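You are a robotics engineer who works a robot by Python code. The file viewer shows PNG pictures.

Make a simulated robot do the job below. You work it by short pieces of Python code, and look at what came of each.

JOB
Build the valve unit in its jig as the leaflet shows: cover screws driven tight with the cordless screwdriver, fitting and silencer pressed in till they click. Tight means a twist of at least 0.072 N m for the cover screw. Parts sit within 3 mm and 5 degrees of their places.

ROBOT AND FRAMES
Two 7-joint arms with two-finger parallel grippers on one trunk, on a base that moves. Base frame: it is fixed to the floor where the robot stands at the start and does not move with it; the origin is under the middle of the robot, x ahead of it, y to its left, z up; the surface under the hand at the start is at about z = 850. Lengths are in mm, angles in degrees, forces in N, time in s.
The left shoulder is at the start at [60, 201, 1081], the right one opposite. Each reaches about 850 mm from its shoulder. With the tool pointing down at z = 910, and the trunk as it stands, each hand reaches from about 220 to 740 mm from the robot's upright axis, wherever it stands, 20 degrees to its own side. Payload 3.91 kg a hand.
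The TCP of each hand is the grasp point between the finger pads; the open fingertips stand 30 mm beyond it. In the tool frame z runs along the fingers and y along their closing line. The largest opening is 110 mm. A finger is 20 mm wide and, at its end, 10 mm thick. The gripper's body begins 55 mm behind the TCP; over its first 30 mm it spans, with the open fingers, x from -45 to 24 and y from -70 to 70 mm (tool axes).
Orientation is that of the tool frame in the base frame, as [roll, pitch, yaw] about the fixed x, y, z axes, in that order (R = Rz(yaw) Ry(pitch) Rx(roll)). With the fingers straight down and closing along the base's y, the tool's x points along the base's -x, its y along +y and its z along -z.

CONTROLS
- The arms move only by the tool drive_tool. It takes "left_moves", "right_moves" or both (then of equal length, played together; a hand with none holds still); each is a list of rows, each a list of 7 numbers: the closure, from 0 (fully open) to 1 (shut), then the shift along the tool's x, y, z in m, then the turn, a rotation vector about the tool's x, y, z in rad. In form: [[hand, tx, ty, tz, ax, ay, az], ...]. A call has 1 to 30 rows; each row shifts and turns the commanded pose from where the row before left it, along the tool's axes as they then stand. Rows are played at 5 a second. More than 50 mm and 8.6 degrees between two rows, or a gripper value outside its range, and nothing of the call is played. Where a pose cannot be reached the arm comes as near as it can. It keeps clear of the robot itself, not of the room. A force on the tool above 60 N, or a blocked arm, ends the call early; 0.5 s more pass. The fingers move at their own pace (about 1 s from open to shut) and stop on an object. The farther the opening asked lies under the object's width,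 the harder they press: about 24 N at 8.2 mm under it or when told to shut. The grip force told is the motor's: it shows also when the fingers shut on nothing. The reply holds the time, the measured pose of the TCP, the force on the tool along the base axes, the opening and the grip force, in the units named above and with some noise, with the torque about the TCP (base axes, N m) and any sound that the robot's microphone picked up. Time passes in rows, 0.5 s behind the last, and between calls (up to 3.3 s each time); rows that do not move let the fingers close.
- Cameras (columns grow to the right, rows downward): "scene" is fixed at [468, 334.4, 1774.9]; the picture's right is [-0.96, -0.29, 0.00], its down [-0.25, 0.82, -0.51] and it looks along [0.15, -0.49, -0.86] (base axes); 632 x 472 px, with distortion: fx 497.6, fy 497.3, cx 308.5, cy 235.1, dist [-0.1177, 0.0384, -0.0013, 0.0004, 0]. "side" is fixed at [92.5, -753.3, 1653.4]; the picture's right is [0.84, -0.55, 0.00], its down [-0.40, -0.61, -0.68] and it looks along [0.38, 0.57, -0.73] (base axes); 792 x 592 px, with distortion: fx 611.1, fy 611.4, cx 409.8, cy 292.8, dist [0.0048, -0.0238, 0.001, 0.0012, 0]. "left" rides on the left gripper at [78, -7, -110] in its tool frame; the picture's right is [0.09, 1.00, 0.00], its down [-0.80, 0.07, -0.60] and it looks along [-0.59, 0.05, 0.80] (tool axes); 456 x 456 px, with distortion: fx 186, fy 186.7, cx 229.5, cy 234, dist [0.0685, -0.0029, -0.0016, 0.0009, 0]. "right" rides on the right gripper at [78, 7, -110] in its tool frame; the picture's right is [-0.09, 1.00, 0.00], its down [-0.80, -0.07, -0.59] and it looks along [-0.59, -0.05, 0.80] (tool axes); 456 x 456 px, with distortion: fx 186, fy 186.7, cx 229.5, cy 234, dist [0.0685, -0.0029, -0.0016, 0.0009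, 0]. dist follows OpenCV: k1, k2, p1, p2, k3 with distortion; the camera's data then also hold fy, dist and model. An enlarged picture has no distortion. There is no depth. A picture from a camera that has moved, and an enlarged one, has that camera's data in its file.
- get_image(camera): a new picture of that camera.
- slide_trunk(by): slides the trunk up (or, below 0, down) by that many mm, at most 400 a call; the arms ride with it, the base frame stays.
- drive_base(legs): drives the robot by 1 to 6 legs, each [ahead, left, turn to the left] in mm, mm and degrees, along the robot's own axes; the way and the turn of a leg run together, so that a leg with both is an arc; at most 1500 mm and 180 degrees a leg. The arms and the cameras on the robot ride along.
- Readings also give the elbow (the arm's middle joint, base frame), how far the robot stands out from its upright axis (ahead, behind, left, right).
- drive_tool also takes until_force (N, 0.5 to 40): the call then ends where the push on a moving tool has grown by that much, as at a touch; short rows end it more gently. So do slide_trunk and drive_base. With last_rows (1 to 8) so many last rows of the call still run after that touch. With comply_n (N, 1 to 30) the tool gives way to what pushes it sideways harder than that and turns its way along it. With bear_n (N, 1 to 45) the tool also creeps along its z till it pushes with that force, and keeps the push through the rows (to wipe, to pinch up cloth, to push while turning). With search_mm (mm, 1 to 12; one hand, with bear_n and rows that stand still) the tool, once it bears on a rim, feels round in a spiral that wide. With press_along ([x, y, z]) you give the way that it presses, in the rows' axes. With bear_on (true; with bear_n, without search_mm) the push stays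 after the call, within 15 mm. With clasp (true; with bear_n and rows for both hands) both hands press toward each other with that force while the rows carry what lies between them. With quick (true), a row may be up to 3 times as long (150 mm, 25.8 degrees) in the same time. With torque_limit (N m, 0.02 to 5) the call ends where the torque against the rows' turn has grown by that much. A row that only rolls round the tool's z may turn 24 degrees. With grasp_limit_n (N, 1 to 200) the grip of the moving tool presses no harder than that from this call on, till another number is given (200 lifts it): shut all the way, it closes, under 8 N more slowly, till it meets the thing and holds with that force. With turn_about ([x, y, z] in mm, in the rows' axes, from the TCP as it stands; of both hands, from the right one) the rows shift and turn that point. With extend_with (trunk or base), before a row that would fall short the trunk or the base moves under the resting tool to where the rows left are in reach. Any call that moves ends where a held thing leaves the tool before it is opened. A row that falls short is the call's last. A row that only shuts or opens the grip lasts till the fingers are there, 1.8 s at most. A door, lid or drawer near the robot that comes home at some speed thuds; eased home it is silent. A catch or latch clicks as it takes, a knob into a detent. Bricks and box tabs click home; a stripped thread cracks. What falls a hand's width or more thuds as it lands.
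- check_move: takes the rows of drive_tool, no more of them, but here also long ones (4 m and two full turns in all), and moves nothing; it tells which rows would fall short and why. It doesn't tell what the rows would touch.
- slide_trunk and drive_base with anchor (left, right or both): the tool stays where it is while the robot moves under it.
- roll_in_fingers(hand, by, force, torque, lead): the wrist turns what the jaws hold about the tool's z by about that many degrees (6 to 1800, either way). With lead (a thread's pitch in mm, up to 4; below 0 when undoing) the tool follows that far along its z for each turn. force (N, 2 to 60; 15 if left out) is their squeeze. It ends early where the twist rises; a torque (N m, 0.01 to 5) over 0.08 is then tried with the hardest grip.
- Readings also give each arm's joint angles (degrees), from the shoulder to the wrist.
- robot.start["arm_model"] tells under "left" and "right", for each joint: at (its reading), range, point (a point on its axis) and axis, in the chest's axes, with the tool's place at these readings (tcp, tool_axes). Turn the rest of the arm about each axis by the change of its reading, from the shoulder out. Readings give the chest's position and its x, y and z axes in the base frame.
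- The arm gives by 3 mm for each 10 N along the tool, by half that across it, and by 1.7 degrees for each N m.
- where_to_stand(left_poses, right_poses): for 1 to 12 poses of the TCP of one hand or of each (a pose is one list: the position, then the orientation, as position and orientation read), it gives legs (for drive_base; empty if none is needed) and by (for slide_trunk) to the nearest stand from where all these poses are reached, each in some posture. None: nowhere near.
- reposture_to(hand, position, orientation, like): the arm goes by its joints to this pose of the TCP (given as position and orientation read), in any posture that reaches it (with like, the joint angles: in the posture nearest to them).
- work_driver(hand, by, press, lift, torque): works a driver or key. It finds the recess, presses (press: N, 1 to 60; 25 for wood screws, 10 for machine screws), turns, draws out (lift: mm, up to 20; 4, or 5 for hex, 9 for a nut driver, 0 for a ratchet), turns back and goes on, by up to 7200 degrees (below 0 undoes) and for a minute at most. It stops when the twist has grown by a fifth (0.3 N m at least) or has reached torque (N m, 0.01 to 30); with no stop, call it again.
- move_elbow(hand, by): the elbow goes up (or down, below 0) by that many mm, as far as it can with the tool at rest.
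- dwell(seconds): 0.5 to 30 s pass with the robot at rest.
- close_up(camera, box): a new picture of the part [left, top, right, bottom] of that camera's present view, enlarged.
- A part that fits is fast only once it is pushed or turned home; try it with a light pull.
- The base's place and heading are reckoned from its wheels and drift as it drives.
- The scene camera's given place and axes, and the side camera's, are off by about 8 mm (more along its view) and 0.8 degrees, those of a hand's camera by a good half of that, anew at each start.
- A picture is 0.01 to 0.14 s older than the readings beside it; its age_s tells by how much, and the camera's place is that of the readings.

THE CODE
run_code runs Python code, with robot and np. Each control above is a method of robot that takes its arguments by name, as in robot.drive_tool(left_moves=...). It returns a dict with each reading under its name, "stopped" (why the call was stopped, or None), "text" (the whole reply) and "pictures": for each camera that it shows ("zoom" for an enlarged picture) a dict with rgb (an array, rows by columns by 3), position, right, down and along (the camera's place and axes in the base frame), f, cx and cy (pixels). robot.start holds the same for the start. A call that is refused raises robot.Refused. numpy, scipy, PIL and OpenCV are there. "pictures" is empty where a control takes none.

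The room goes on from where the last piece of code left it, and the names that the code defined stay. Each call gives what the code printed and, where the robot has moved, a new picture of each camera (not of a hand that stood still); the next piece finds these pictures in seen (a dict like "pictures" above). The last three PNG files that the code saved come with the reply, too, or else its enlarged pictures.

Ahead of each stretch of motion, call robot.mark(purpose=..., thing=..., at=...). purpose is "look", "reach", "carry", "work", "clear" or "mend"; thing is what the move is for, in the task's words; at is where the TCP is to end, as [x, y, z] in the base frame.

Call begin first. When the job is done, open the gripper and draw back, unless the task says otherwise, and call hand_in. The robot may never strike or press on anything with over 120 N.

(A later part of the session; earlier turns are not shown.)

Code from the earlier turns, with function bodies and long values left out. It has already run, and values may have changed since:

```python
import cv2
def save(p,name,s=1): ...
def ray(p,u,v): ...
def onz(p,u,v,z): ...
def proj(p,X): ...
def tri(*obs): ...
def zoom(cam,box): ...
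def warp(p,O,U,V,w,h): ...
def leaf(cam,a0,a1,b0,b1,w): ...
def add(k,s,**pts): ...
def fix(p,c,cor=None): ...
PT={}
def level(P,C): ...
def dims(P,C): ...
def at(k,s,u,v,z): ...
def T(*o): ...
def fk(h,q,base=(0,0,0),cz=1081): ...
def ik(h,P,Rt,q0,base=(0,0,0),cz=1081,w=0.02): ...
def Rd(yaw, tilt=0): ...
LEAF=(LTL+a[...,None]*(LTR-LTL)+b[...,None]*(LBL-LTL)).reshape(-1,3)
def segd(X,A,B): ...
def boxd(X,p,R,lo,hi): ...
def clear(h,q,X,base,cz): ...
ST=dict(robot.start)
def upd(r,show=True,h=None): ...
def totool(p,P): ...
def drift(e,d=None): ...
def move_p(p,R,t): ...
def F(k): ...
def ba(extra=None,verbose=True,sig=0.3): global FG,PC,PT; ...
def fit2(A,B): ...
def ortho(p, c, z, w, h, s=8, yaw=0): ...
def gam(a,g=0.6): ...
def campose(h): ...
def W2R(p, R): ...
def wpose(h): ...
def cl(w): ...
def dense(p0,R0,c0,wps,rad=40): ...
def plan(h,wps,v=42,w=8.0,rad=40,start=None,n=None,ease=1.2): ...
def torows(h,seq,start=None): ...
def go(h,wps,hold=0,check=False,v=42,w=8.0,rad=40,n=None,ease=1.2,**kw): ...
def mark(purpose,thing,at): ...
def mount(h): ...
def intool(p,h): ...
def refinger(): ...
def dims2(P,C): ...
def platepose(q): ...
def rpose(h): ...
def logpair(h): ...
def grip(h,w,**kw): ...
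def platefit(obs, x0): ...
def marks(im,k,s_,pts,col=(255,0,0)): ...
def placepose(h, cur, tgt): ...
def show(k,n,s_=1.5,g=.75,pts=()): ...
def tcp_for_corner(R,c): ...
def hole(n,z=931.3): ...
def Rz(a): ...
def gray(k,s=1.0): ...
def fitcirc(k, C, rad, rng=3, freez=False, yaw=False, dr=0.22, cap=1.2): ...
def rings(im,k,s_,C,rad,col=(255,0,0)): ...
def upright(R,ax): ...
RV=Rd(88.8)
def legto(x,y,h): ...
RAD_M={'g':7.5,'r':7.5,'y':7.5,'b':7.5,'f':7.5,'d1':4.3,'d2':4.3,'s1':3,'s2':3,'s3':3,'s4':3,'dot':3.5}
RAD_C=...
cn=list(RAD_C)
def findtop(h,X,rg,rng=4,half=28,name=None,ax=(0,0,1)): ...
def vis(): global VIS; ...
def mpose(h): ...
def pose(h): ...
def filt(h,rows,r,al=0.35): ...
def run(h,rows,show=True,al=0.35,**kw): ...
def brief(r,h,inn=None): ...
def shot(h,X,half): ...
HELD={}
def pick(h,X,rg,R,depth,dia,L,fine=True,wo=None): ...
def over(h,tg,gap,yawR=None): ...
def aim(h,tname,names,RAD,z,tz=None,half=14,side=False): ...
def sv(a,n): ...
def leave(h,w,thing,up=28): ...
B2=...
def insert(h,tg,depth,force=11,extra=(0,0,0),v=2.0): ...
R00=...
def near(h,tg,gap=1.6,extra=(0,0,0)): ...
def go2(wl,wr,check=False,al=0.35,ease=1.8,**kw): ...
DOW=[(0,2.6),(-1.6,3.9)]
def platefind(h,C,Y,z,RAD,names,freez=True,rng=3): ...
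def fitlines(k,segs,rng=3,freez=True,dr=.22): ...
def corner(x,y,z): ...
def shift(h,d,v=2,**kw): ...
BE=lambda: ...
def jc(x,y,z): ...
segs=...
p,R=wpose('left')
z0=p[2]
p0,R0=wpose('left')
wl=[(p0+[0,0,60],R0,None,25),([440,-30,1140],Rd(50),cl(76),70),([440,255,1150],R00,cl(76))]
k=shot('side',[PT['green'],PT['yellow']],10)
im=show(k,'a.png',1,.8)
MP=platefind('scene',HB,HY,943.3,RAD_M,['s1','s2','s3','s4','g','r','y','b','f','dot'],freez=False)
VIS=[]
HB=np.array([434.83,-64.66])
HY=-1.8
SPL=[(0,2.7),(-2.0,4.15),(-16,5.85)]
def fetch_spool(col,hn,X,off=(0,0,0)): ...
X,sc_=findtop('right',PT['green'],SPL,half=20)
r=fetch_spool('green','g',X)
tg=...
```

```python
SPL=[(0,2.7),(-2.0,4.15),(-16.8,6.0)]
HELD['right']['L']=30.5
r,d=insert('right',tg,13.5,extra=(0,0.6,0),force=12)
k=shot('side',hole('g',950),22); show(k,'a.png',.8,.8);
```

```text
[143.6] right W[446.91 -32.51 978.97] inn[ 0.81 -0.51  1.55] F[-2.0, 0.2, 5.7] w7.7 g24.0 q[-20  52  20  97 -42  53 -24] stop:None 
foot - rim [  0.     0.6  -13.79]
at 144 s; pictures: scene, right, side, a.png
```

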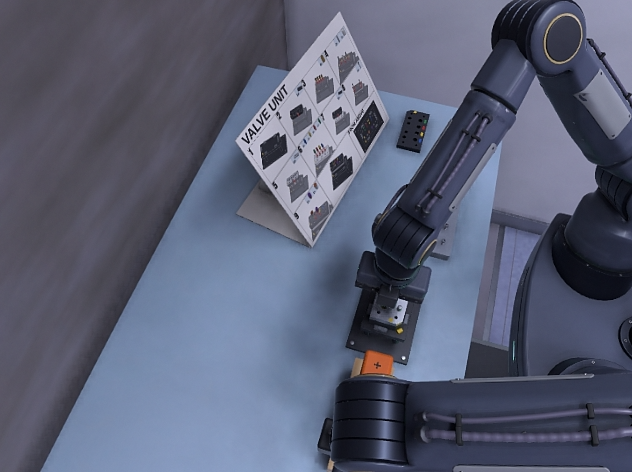

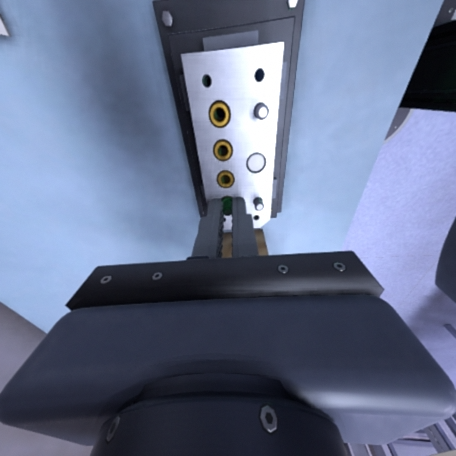

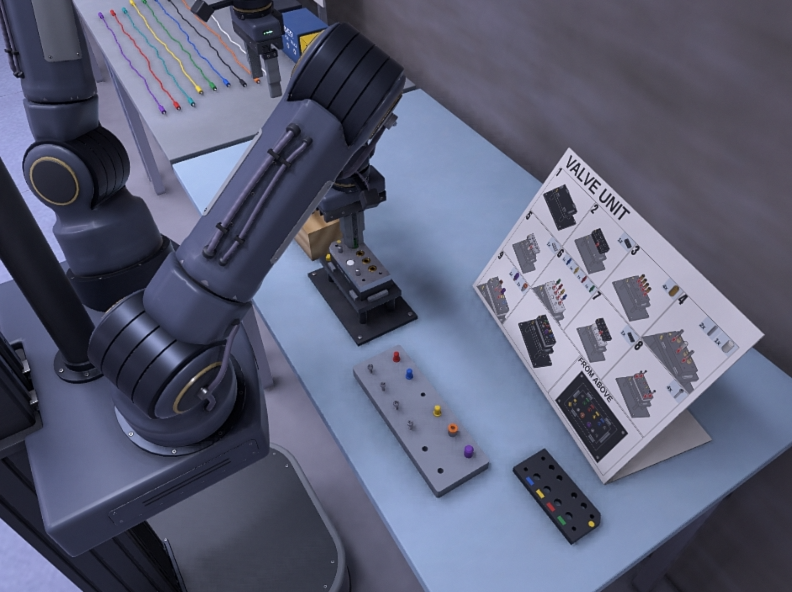

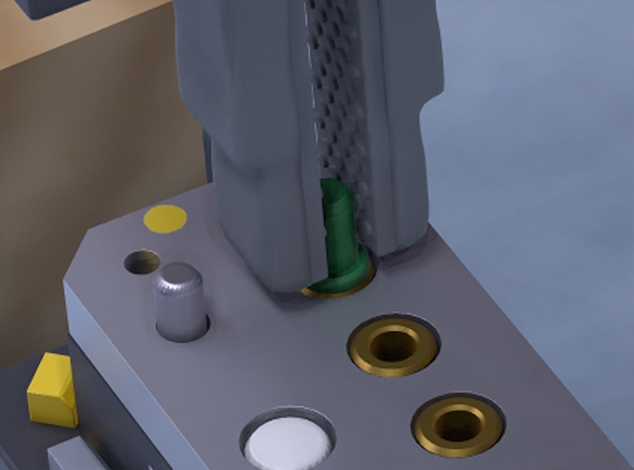

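```python
def spool(prev,col,hn,names):
    leave('right',16,prev+' spool'); p0,R0=wpose('right'); G_=PT[col]+[0,-1.5,0]; mark('reach',col+' spool',G_+[0,0,20])
    r=go('right',[(p0+[0,0,38],R0,None,18),([425,-170,1014],RV,cl(25),55),(G_+[0,6,85],RV,None,28),(G_+[0,0,52],RV)],ease=1.8)
    if r['stopped']: return False
    X,sc_=findtop('right',G_,SPL,half=20); print(X-PT[col],sc_)
    if sc_<0.55: return False
    r=pick('right',X,SPL,RV,10,8.3,30.5,wo=22)
    if not(r and not r['stopped'] and r['right_grip_width']>4): return False
    HELD['right']['foot']=(16.8,6)
    P,R=over('right',hole(hn,942.8)+[0.5,-0.8,0],5,RV); mark('carry',col+' spool',P-[0,0,18]); p0,_=wpose('right')
    r=go('right',[(p0+[0,0,60],R,None,28),([P[0]-8,-175,1018],R,None,45),([P[0],P[1],1018],R,None,14),(P,R)],ease=2.2,hold=1,al=0.2)
    if r['stopped']: return False
    tg=aim('right',hn,names,RAD_M,943.3,tz=942.8,side='side')
    r,d=insert('right',tg,13.5,extra=(0,0.6,0),force=12)
    return d>11.5
print(spool('green','red','r',['y','b','f','s3','s4'])); vis()
```

```text
[144.8] right W[446.85 -32.41 979.41] inn[-0.18  0.28  1.25] F[0.32, 0.43, -0.22] w15.6 g0.0 q[-20  52  20  97 -42  53 -24] stop:None 
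[147.2] right W[ 404.8  -235.33  937.85] inn[-0.03  0.11 -2.12] F[0.1, -0.5, -0.1] w24.8 g0.1 q[  3  37  11 122 -51  35 -37] stop:None 
[ 1.05 -0.95  0.  ] 0.7955408178664384
[148.3] right W[ 406.2  -235.36  906.65] inn[ 0.95 -1.53  0.15] F[0.1, 0.8, -0.8] w21.7 g0.0 q[  2  42   8 121 -56  31 -34] stop:None 
before closing, top in tool [-0.62  1.57 20.05] 0.79
[149.1] right W[ 406.33 -235.41  906.27] inn[ 0.38 -0.13 -1.09] F[-1.16, 0.05, 0.0] w7.4 g23.5 q[  2  42   8 121 -56  31 -34] stop:None 
held top in tool [-0.55 -0.11 19.67] 0.72
[151.3] right W[445.58 -55.3  997.81] inn[-0.01  0.18 -0.79] F[0.2, -0.6, -0.3] w7.4 g23.8 q[-18  48  21 100 -41  54 -26] stop:None 
holes [ 1.75 -1.12  0.73 -0.07] 1.0 held moved [ 0.04 -0.01] 0.67 foot-target [-1.22  0.35  4.11]
[154.1] right W[446.85 -55.06 978.2 ] inn[-1.19  0.77  1.9 ] F[1.7, -0.8, 4.6] w7.4 g23.9 q[-18  50  20 100 -42  52 -25] stop:None 
foot - rim [  0.     0.6  -14.12]
True
at 154 s; pictures: scene, right, side, aim.png, v.png
```

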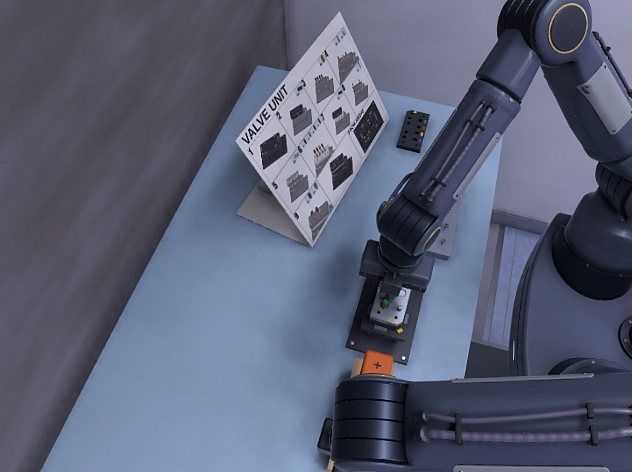

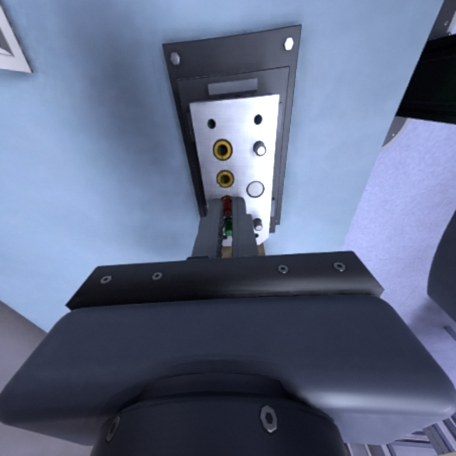

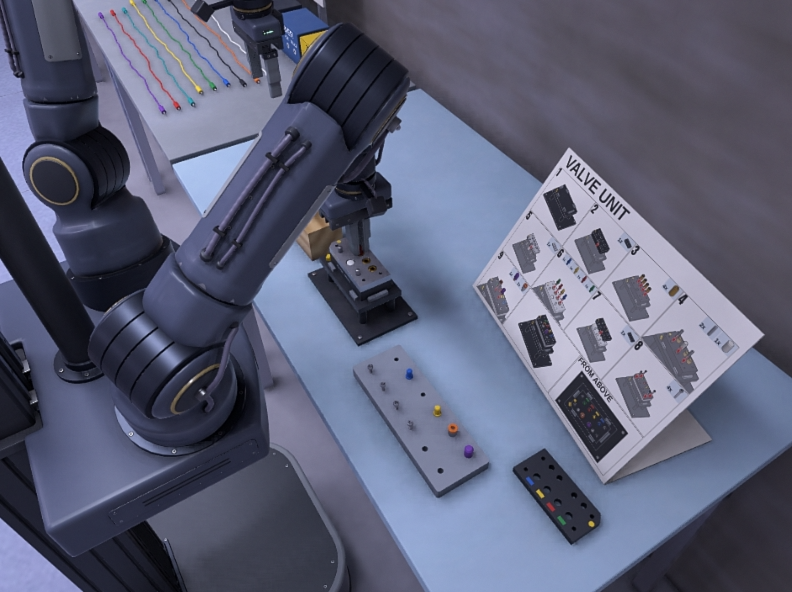

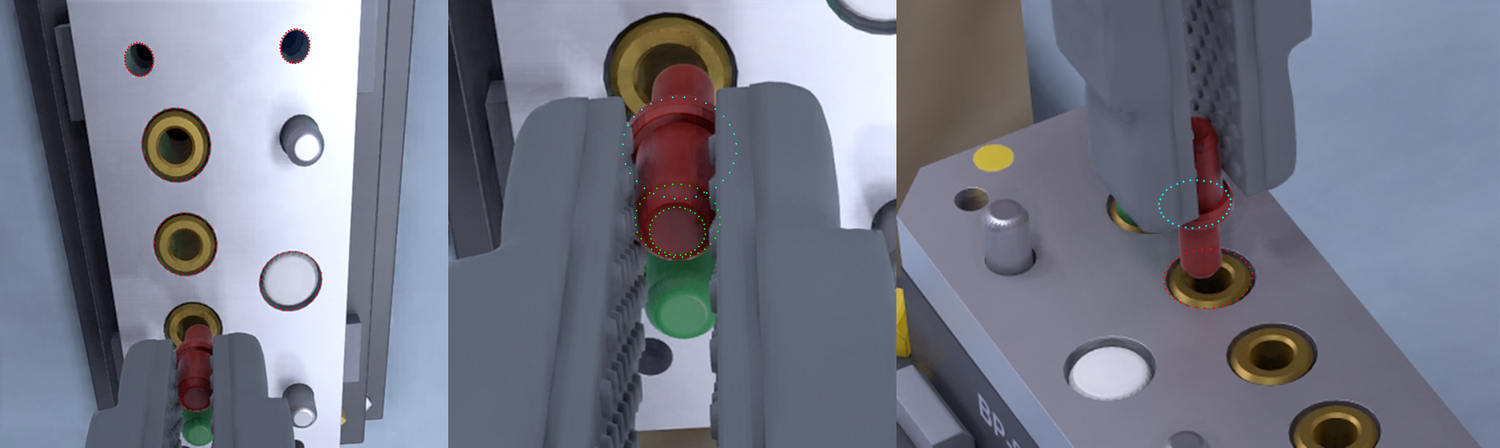

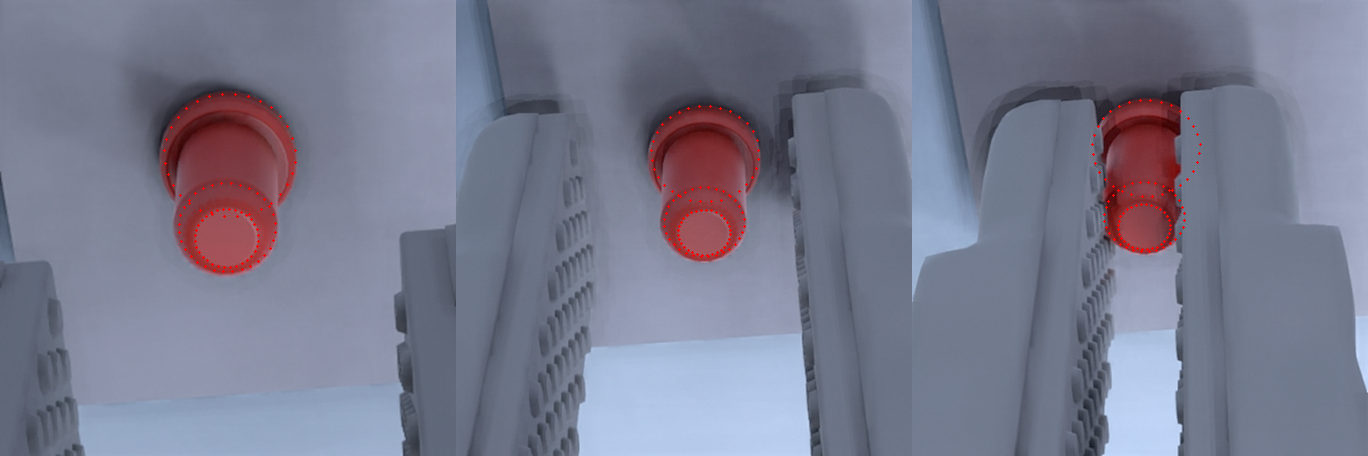

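```python
ok=spool('red','yellow','y',['b','f','s3','s4']); print(ok)
if ok: ok=spool('yellow','blue','b',['s3','s4','s1','dot']); print(ok)
VIS=[]
```

```text
[155.2] right W[446.55 -54.86 979.28] inn[-0.85  0.59  3.07] F[-0.02, -0.38, 0.36] w15.7 g0.0 q[-18  50  20 100 -42  52 -25] stop:None 
[158.5] right W[ 401.85 -355.99  938.71] inn[-1.25 -2.31  0.25] F[0.6, 0.2, 0.5] w24.8 g0.1 q[ 22  30  10 121 -47  34 -62] stop:None 
[-0.09 -1.48  0.  ] 0.7918645759843358
[159.6] right W[ 402.11 -354.52  906.28] inn[-0.28  1.84 -0.99] F[-0.1, -0.6, -0.5] w21.7 g0.1 q[ 20  35   6 120 -52  30 -57] stop:None 
before closing, top in tool [ 1.31 -0.68 19.66] 0.75
[160.4] right W[ 402.11 -354.37  906.25] inn[ 0.01  0.43 -0.07] F[0.28, 0.12, -0.16] w7.6 g23.9 q[ 20  35   6 120 -52  29 -57] stop:None 
held top in tool [ 1.65 -0.28 19.63] 0.67
[163.1] right W[444.93 -75.22 998.03] inn[ 0.92 -0.63  0.48] F[-0.5, 0.6, -0.8] w7.6 g23.5 q[-16  46  20 102 -40  53 -28] stop:None 
holes [ 1.51 -1.55 -0.22  0.21] 0.99 held moved [0.49 0.32] 0.64 foot-target [-0.24  0.9   5.31]
[165.7] right W[445.18 -75.53 977.22] inn[-0.02  0.81  2.52] F[-0.5, -1.9, 5.5] w7.6 g23.6 q[-16  48  19 102 -42  51 -26] stop:None 
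foot - rim [  0.     0.6  -13.85]
True
[167.6] right W[445.72 -76.45 981.12] inn[ 0.54 -0.92  3.91] F[0.12, 0.08, 0.54] w15.7 g0.0 q[-16  48  19 103 -42  51 -27] stop:None 
[170.8] right W[ 403.94 -274.68  937.62] inn[ 0.13  1.26 -2.81] F[-0.6, 0.1, 0.0] w24.5 g0.0 q[  9  34  10 122 -50  34 -44] stop:None 
[ 0.6  -1.93  0.  ] 0.7387686453046336
[172.2] right W[ 404.65 -274.69  902.52] inn[ 0.16  0.86 -4.08] F[-0.4, 0.2, 0.7] w21.6 g0.1 q[  7  40   6 122 -56  29 -40] stop:None 
before closing, top in tool [ 1.5  -0.69 15.91] 0.74
[173.0] right W[ 404.71 -274.79  902.7 ] inn[ 0.15 -0.28  0.52] F[0.36, 0.08, 0.23] w7.6 g23.7 q[  7  40   6 122 -56  29 -40] stop:None 
held top in tool [ 1.37 -0.38 16.1 ] 0.65
[175.2] right W[443.62 -97.32 994.37] inn[-1.69  0.54 -0.15] F[0.4, -1.0, -0.5] w7.6 g24.1 q[-13  44  20 105 -41  52 -29] stop:None 
holes [ 3.06 -2.23  0.82 -0.21] 0.52 held moved [-0.01 -0.05] 0.64 foot-target [-2.77  1.51  4.15]
[177.8] right W[446.4  -98.26 974.72] inn[-2.1   1.13  2.85] F[-1.2, -0.6, 7.2] w7.6 g24.0 q[-13  46  18 105 -42  50 -29] stop:None 
foot - rim [  0.     0.6  -13.34]
True
at 178 s; pictures: scene, right, side, aim.png
```

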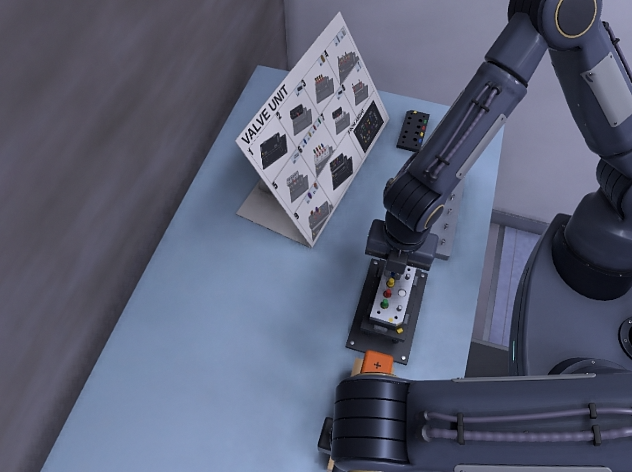

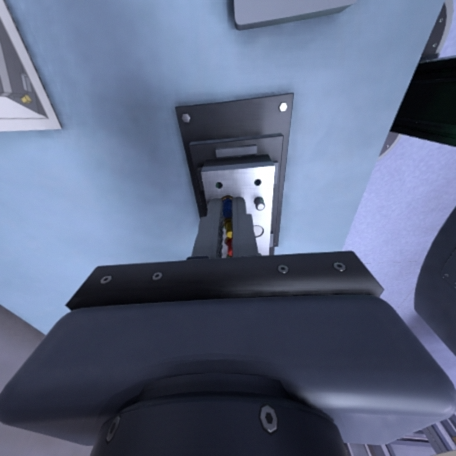

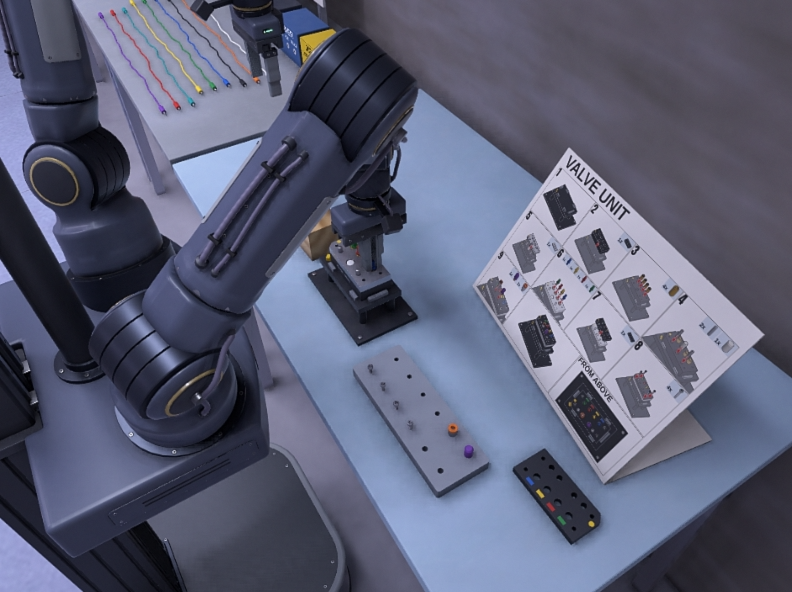

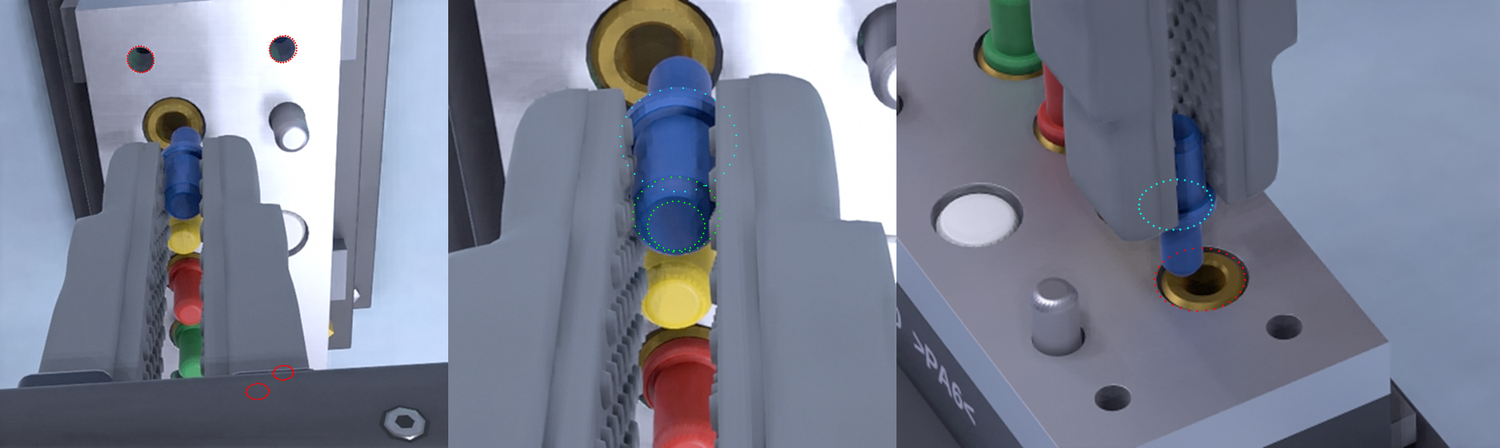

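```python
leave('right',16,'blue spool'); p0,R0=wpose('right')
CC,CY,CZ_,_=platepose('c'); print(CC,CY,CZ_); RC=Rd(CY-270)
mark('reach','cover',[*CC,CZ_+21])
wps=[(p0+[0,0,38],R0,None,18),([440,-230,1020],Rd(30),cl(40),60),([455,-420,1005],Rd(-45),cl(70),60),([CC[0],CC[1]+5,965],Rd(-88),cl(80),25),([CC[0],CC[1],935],RC,cl(80))]
seq=go('right',wps,check=True,w=8.3,ease=1.8)
q=np.array(ST['right_joint angles']);o=[]
for p,R,c in seq+[(np.array([*CC,883]),RC,0)]:
    q,e=ik('right',p,R,q,B2,1146); d_=clear('right',q,LEAF,B2,1146); o.append(int(min(d_.values())))
print(o,q.round())
if min(o)>25:
    r=go('right',wps,w=8.3,ease=1.8)
    CP=platefind('right',CC,CY,CZ_,RAD_C,cn,rng=4); print(CP)
    k2=shot('scene',[hole('s1'),hole('s3'),hole('s2',965),hole('s4'),hole('s3',965)],10); im=show(k2,'a.png',1,.8)
    for n in 'gryb': print(n,fitcirc(k2,[hole(n,959.6)+[0,0,dz] for dz,_ in SPL],[r_ for _,r_ in SPL],rng=2)[:2])
    for n in('d1','d2'): print(n,fitcirc(k2,[hole(n,954.3)+[0,0,dz] for dz,_ in DOW],[r_ for _,r_ in DOW],rng=2)[:2])
    print(platefind('scene',HB,HY,943.3,RAD_M,['s1','s2','s3','s4','f','dot'],freez=False)); VIS=VIS[-2:-1]; vis()
```

```text
[179.6] right W[445.96 -97.99 975.94] inn[-1.27  0.76  3.5 ] F[0.04, -0.4, 0.42] w15.6 g0.1 q[-13  46  18 105 -42  50 -29] stop:None 
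[ 472.59 -543.88] 178.5923570401843 862.3656362260792
25 rows every row is in reach
[187, 198, 201, 195, 188, 184, 181, 179, 179, 178, 178, 179, 181, 183, 169, 156, 143, 131, 119, 107, 96, 86, 78, 68, 63, 38] [ 22.  46. -20.  86.  -3.  38.  59.]
[186.0] right W[ 472.75 -543.73  934.93] inn[ 0.45  0.44 -0.2 ] F[0.4, -0.8, -0.2] w79.4 g0.0 q[ 18  40 -23  88  -3  43  58] stop:None 
(array([ 471.72, -545.67,  862.67]), np.float64(178.52867894207043), np.float64(0.92))
g (array([-0.07, -0.92,  0.  ,  0.  ]), np.float64(0.6949181490762376))
r (array([-0.53,  0.27,  0.  ,  0.  ]), np.float64(0.7303998227325873))
y (array([-0.49, -1.02,  0.  ,  0.  ]), np.float64(0.7120063145054916))
b (array([0.17, 0.45, 0.  , 0.  ]), np.float64(0.7155249723202418))
d1 (array([-0.34,  0.03,  0.  ,  0.  ]), np.float64(0.8428422443727192))
d2 (array([-0.33,  0.13,  0.  ,  0.  ]), np.float64(0.8306838703212686))
(array([434.85, -64.65, 943.3 ]), np.float64(-1.8492343977613066), np.float64(0.99))
at 186 s; pictures: scene, right, side, a.png, v.png
```

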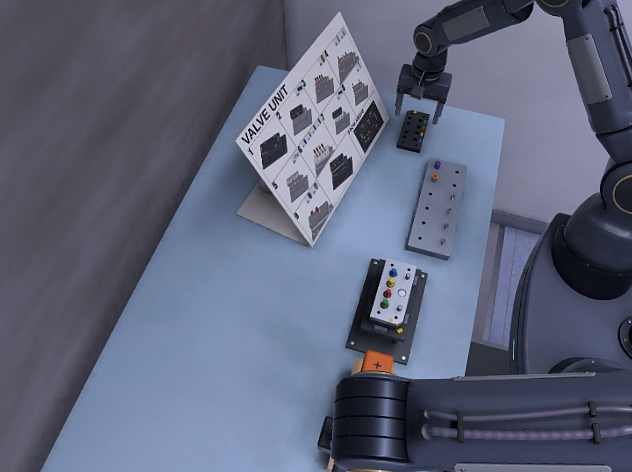

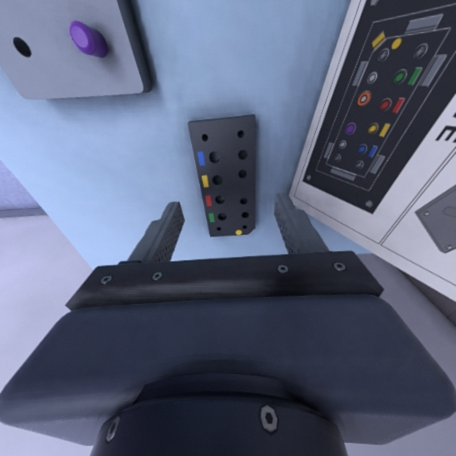

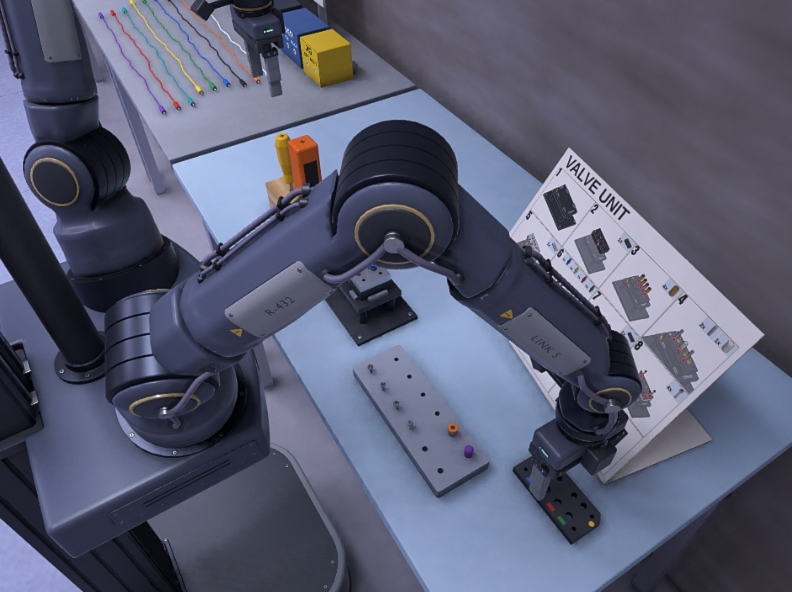

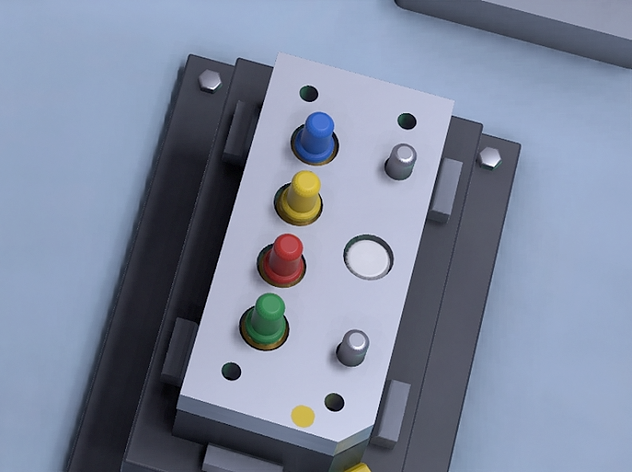

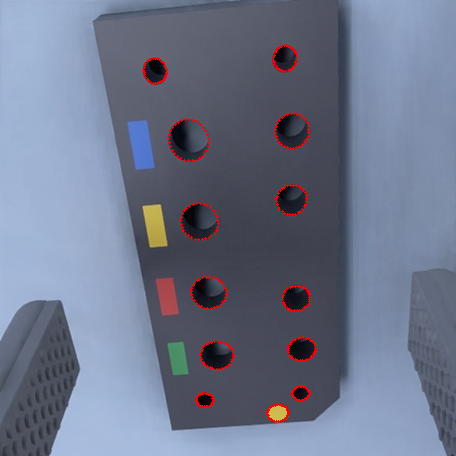

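```python
HB=np.array([434.85,-64.65]); HY=-1.8
c,Y,_=CP; RC=Rd(Y-270)
r=go('right',[([c[0],c[1],900],RC,cl(76),8),([c[0],c[1],883.5],RC,cl(74))],v=22)
if not r['stopped']:
    r=grip('right',44)
    cv_=['s3','s4','b','y','r','g','sil','fit','d2','d1']
    CP=platefind('right',c[:2],Y,862.5,RAD_C,cv_); print(CP)
    p0,R0=wpose('right')
    P,R=placepose('right',[*CP[0],0,0,CP[1]],[HB[0]+1,HB[1]-1,959.6+12+7,0,0,HY]); mark('carry','cover',P-[0,0,23]); print(P)
    wps=[(p0+[0,0,60],Rd(-89),None,28),([455,-400,1005],Rd(-30),None,60),([440,-220,1020],Rd(45),None,60),([P[0],P[1]-3,1020],Rd(86),None,14),(P,R)]
    r=go('right',wps,w=8.3,ease=2.2,hold=1,al=0.2)
    def coverpose(z):
        kR=shot('right',[PT['bFR'],PT['bNR'],hole('d1',z)],22)
        x,s2,m=fitlines(kR,segs,rng=4); ch,Yh,s3=platefind('right',HB+x[:2],HY,z,RAD_C,cv_)
        print('hand: jig',x,round(s2,2),'cover true',ch-x[:3],round(Yh-x[3],2),round(Yh,2),s3)
        a=platefind('scene',HB,HY,z,RAD_C,['s1','s2','g','r','d1','fit','dot'],freez=False); print('scene',a)
        b=platefind('side',HB,HY,z,RAD_C,['s3','s4','b','y','d2','sil'],freez=False); print('side',b)
    VIS=[]; coverpose(978.6); vis()
```

```text
[187.2] right W[ 471.63 -546.06  883.49] inn[-0.23 -1.11 -0.03] F[0.8, 0.2, 0.4] w74.6 g0.1 q[ 22  46 -20  87  -4  37  59] stop:None 
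[187.9] right W[ 471.47 -546.18  883.55] inn[-0.45 -0.35  0.18] F[0.0, 0.17, -0.04] w57.8 g23.8 q[ 22  46 -20  87  -4  37  59] stop:None 
(array([ 470.91, -546.4 ,  861.04]), np.float64(178.50525753939996), np.float64(0.93))
[ 435.29  -65.86 1001.11]
[193.9] right W[ 435.52  -65.91 1001.42] inn[ 1.15 -0.24  1.56] F[0.4, 0.2, -0.9] w57.8 g23.8 q[-17  46  20 102 -40  53 -26] stop:None 
hand: jig [ 1.14 -2.68  1.72  0.08] 0.81 cover true [434.92 -63.04 977.09] -1.84 -1.76 0.92
scene (array([434.94, -63.9 , 978.6 ]), np.float64(-1.7088376891958077), np.float64(0.85))
side (array([435.77, -62.08, 978.6 ]), np.float64(-1.9056567002615439), np.float64(0.99))
at 194 s; pictures: scene, right, side, v.png
```

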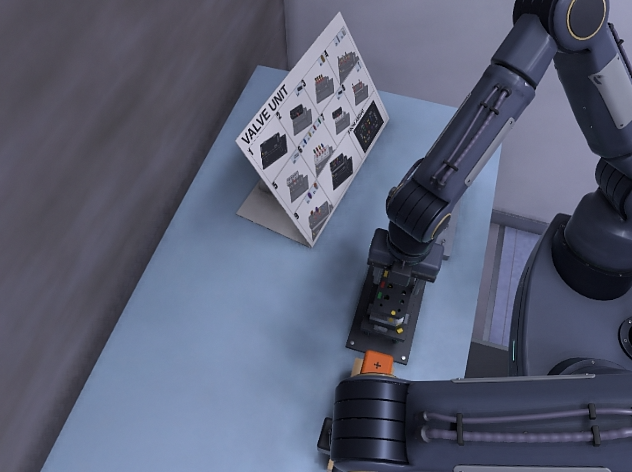

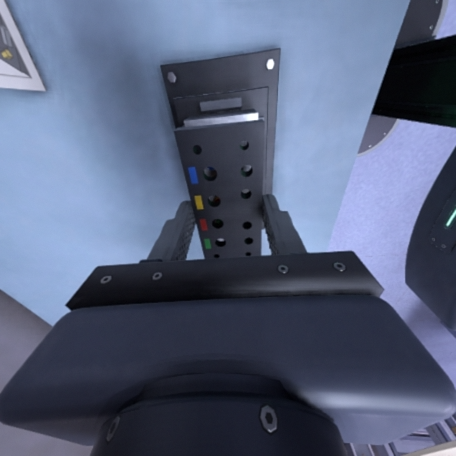

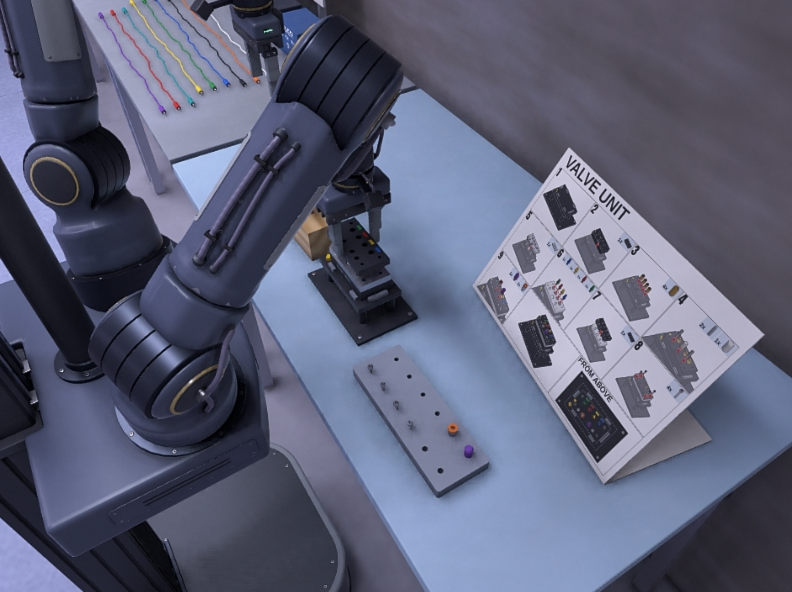

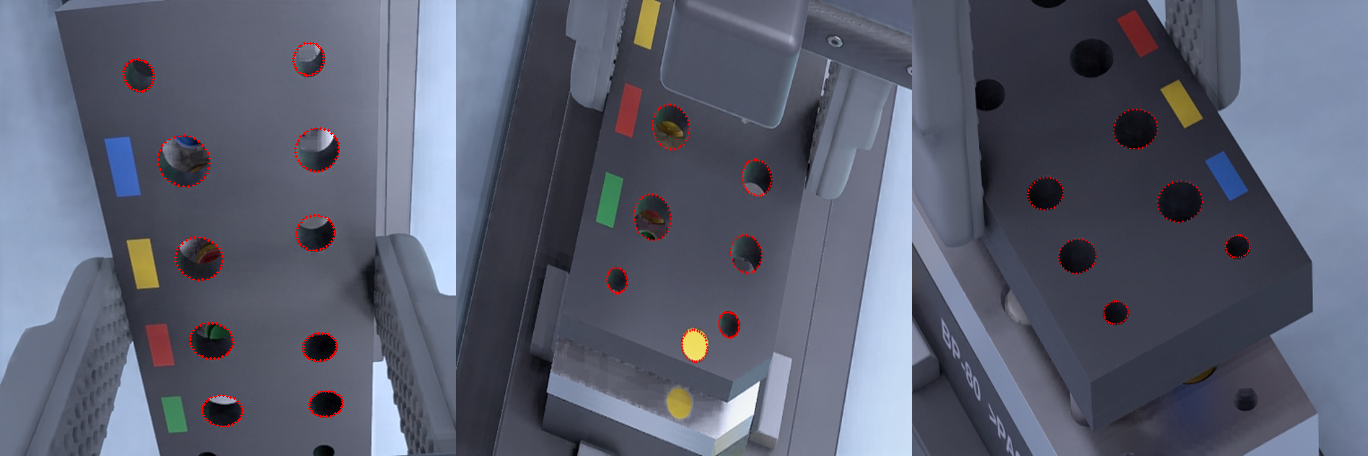

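```python
r=shift('right',[-0.15,-1.25,-5.5]); VIS=[]; coverpose(973.6); VIS=[]; sv(gam(seen['right']['rgb'],.8)[:8,:8],'a.png')
```

```text
[195.0] right W[435.37 -67.16 995.92] inn[-0.68 -0.25  0.39] F[-0.5, -0.9, -1.1] w57.8 g24.2 q[-17  46  20 103 -40  52 -25] stop:None 
hand: jig [ 2.37 -2.09  2.46  0.09] 0.89 cover true [433.52 -64.89 971.03] -1.77 -1.68 0.93
scene (array([433.65, -65.32, 973.6 ]), np.float64(-1.7592046576189642), np.float64(0.89))
side (array([433.9, -65.1, 973.6]), np.float64(-1.9747502613715278), np.float64(0.99))
at 195 s; pictures: scene, right, side, a.png
```

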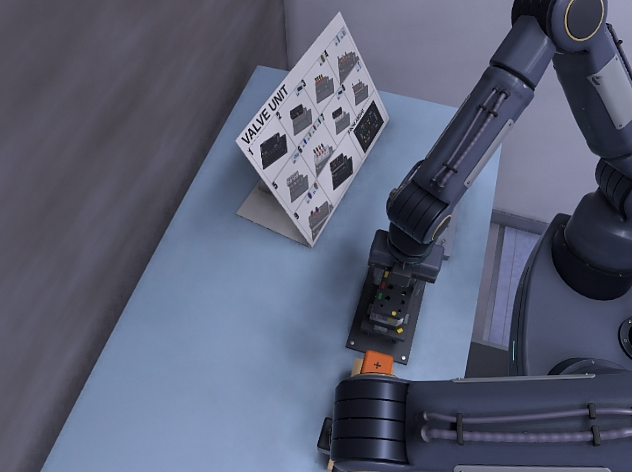

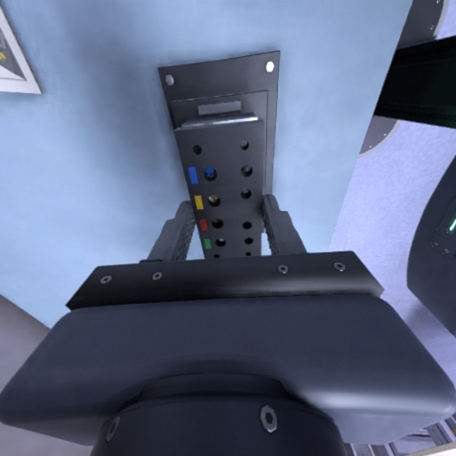

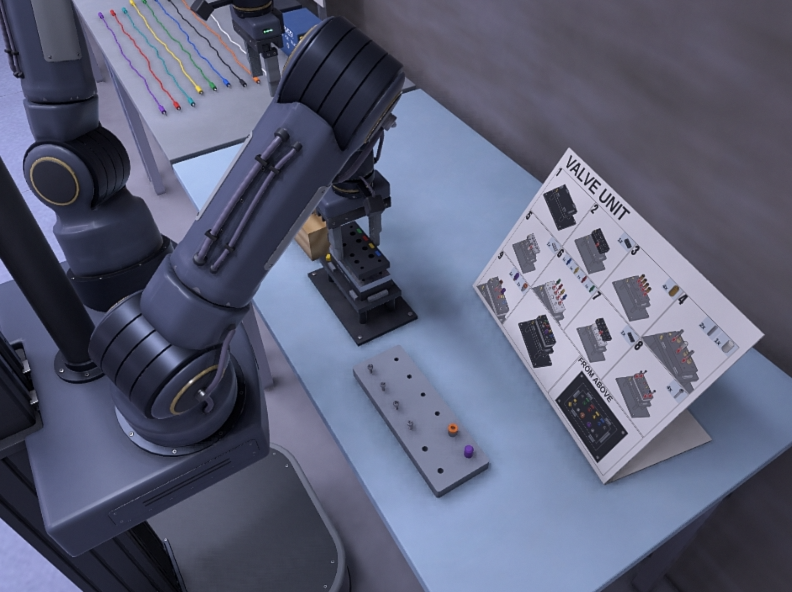

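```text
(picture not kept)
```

```python
p,R=wpose('right'); z0=p[2]
r=go('right',[(p+[0.9,0.55,-1.2],R,None,0.4),(p+[0.9,0.55,-19.8],R)],v=2.0,until_force=14,al=0.0)
print('went down',z0-wpose('right')[0][2]); VIS=[]; coverpose(955.3); vis()
```

```text
[197.8] right W[436.27 -66.61 976.12] inn[-1.79 -0.88  1.79] F[-0.1, -1.3, 7.5] w57.9 g23.8 q[-17  48  19 103 -42  50 -24] stop:None 
went down 19.799999999999955
hand: jig [ 2.46 -1.98  0.04  0.14] 0.93 cover true [434.38 -64.55 953.92] -1.95 -1.81 0.9
scene (array([433.83, -64.75, 955.3 ]), np.float64(-2.016311323738924), np.float64(0.92))
side (array([434.47, -63.95, 955.3 ]), np.float64(-1.7012690156121402), np.float64(0.89))
at 198 s; pictures: scene, right, side, v.png
```

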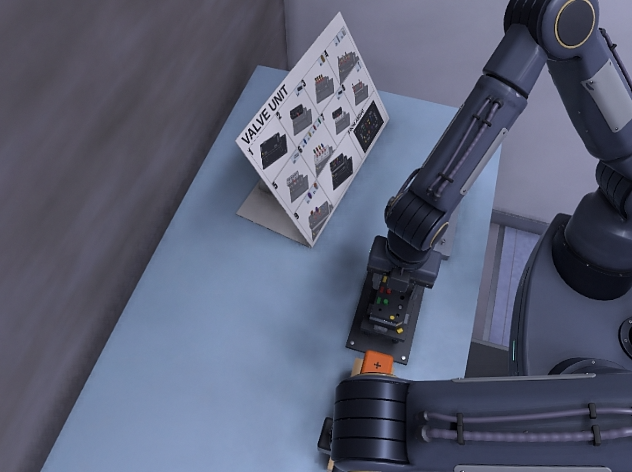

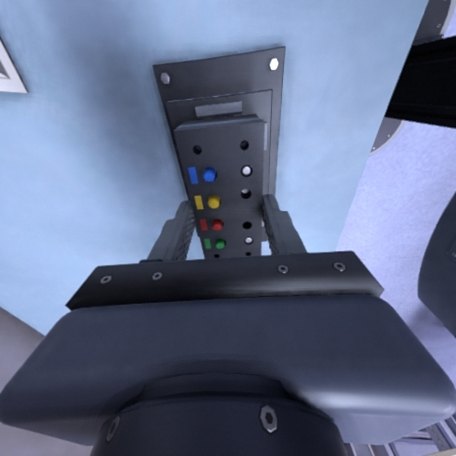

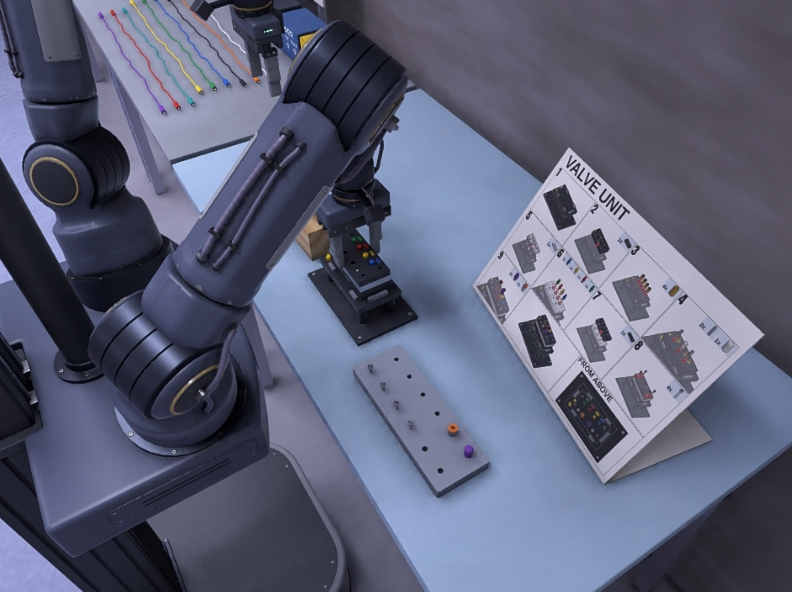

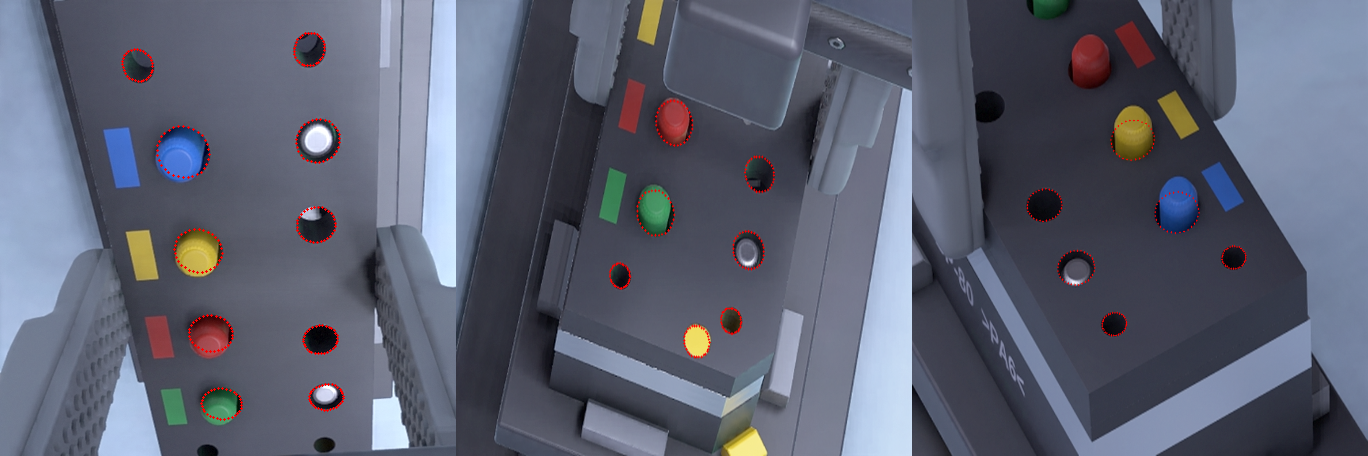

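```python
leave('right',76,'cover'); p0,R0=wpose('right')
G_=PT['s1']+[0,-1.5,0]; mark('reach','first cover screw',G_+[0,0,24])
r=go('right',[(p0+[0,0,40],R0,None,18),([400,-165,1016],RV,cl(40),50),(G_+[3,6,85],RV,cl(26),28),(G_+[0,0,52],RV,cl(25))],ease=1.8)
SCR=[(0,3.3),(-1.2,4.3)]
X,sc_=findtop('right',G_,SCR,half=18); print(X-PT['s1'],sc_)
k=shot('side',[PT['s2'],PT['s3']],10); im=show(k,'a.png',1,.8)
for n in('s2','s3'): rings(im,k,1,[PT[n]+[0,0,dz] for dz,_ in SCR]+[PT[n]-[0,0,15.7]],[r_ for _,r_ in SCR]+[2.1])
CP=platefind('scene',HB,HY,955.3,RAD_C,['s1','s2','s3','s4','fit','sil','d1','d2','dot'],freez=False); print(CP)
sv(np.hstack([cv2.resize(im,(614,456))]+VIS[-2:]),'a.png'); VIS=[]
```

```text
[198.8] right W[436.07 -66.43 976.31] inn[-0.58  0.53  0.53] F[0.06, -0.01, 0.34] w75.7 g0.0 q[-17  48  19 103 -42  50 -24] stop:None 
[200.9] right W[ 356.61 -235.41  937.96] inn[-0.93 -2.63  0.86] F[0.1, -0.4, 0.3] w24.8 g0.1 q[  0  33   8 132 -56  30 -30] stop:None 
[ 0.31 -0.86  0.  ] 0.8005875491659079
(array([434.33, -64.24, 955.3 ]), np.float64(-1.8006425689380743), np.float64(0.97))
at 201 s; pictures: scene, right, side, a.png
```

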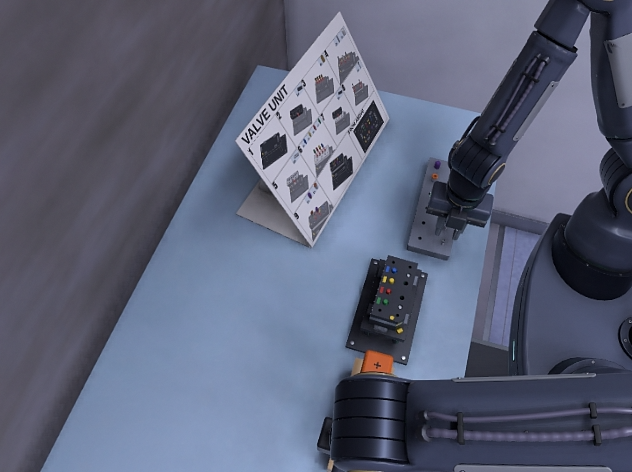

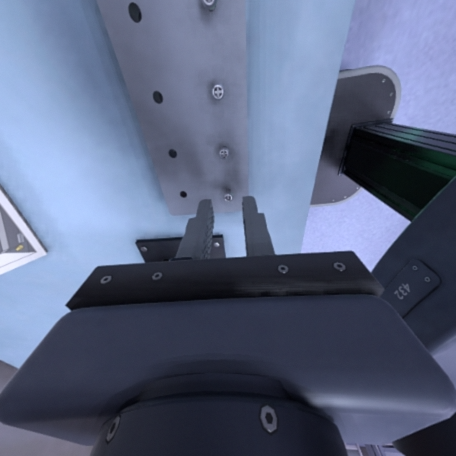

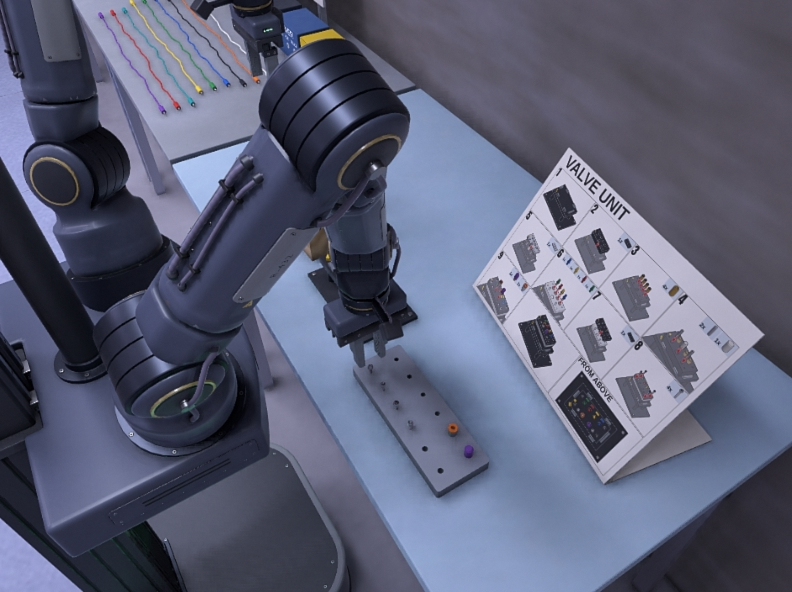

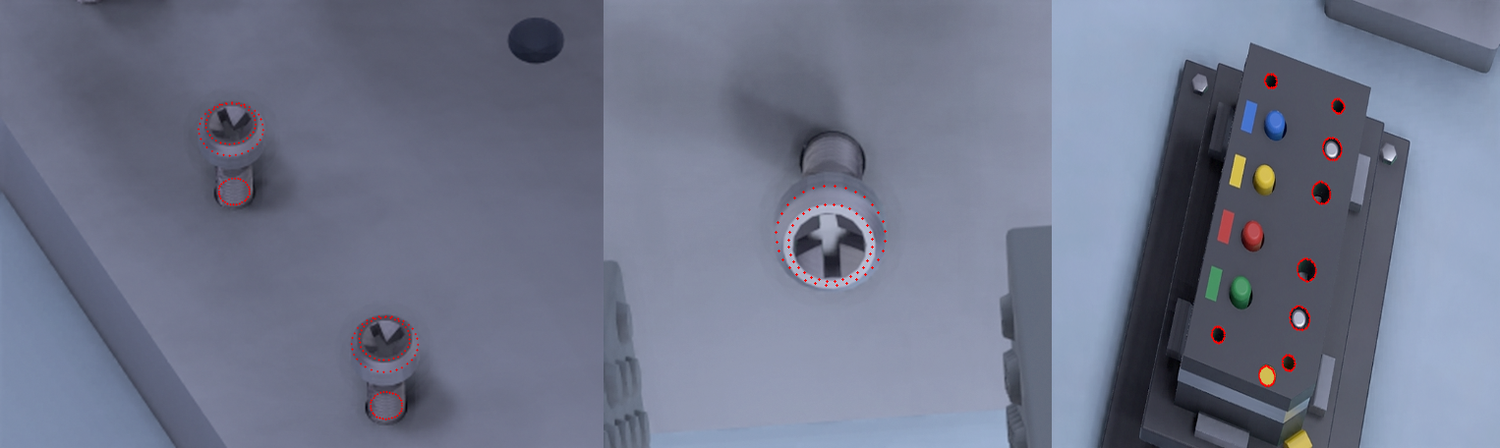

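```python
HB=np.array([434.33,-64.24]); HY=-1.8
SCR=[(0,3.5),(0,2.8),(-1.3,4.3),(-3.8,4.3)]
X,sc_=findtop('right',G_,SCR,half=18); print(X-PT['s1'],sc_)
def fetch_screw(X,hn,name,L=34,gap=6):
    r=pick('right',X,SCR,RV,7,8.6,L,wo=22)
    if not(r and not r['stopped'] and r['right_grip_width']>4): return None
    HELD['right']['foot']=(L-0.7,2.35)
    P,R=over('right',hole(hn,955.3)+[1.6,-1.3,0],gap,RV); mark('carry',name,P-[0,0,gap+22]); p0,_=wpose('right')
    return go('right',[(p0+[0,0,62],R,None,30),([P[0]-15,-180,1036],R,None,45),([P[0],P[1],1036],R,None,12),(P,R)],ease=2.2,hold=1,al=0.2)
r=fetch_screw(X,'s1','first cover screw')
if r: tg=aim('right','s1',['s3','s4','fit','sil','d2','d1'],RAD_C,955.3,side='side')
vis()
```

```text
[ 0.39 -0.67  0.  ] 0.824498675450313
[201.9] right W[ 357.92 -233.84  909.07] inn[ 1.7  -0.49  1.2 ] F[-0.1, -0.4, 0.1] w21.8 g0.1 q[ -3  39   3 130 -62  25 -23] stop:None 
before closing, top in tool [ 1.26  1.43 23.42] 0.75
[203.3] right W[ 358.43 -233.9   909.02] inn[ 1.46 -0.17 -0.16] F[0.09, -0.05, 0.14] w8.1 g24.1 q[ -4  39   3 130 -62  25 -23] stop:None 
held top in tool [ 1.02 -0.61 23.37] 0.69
[206.0] right W[ 420.53  -13.87 1018.55] inn[-1.85  0.42 -0.53] F[1.0, -0.4, -0.3] w8.1 g23.7 q[-24  48  22  98 -38  57 -21] stop:None 
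holes [ 3.53 -2.41  0.71 -0.09] 0.88 held moved [ 0.01 -0.13] 0.79 foot-target [-2.38  1.05  5.19]
at 206 s; pictures: scene, right, side, aim.png, v.png
```

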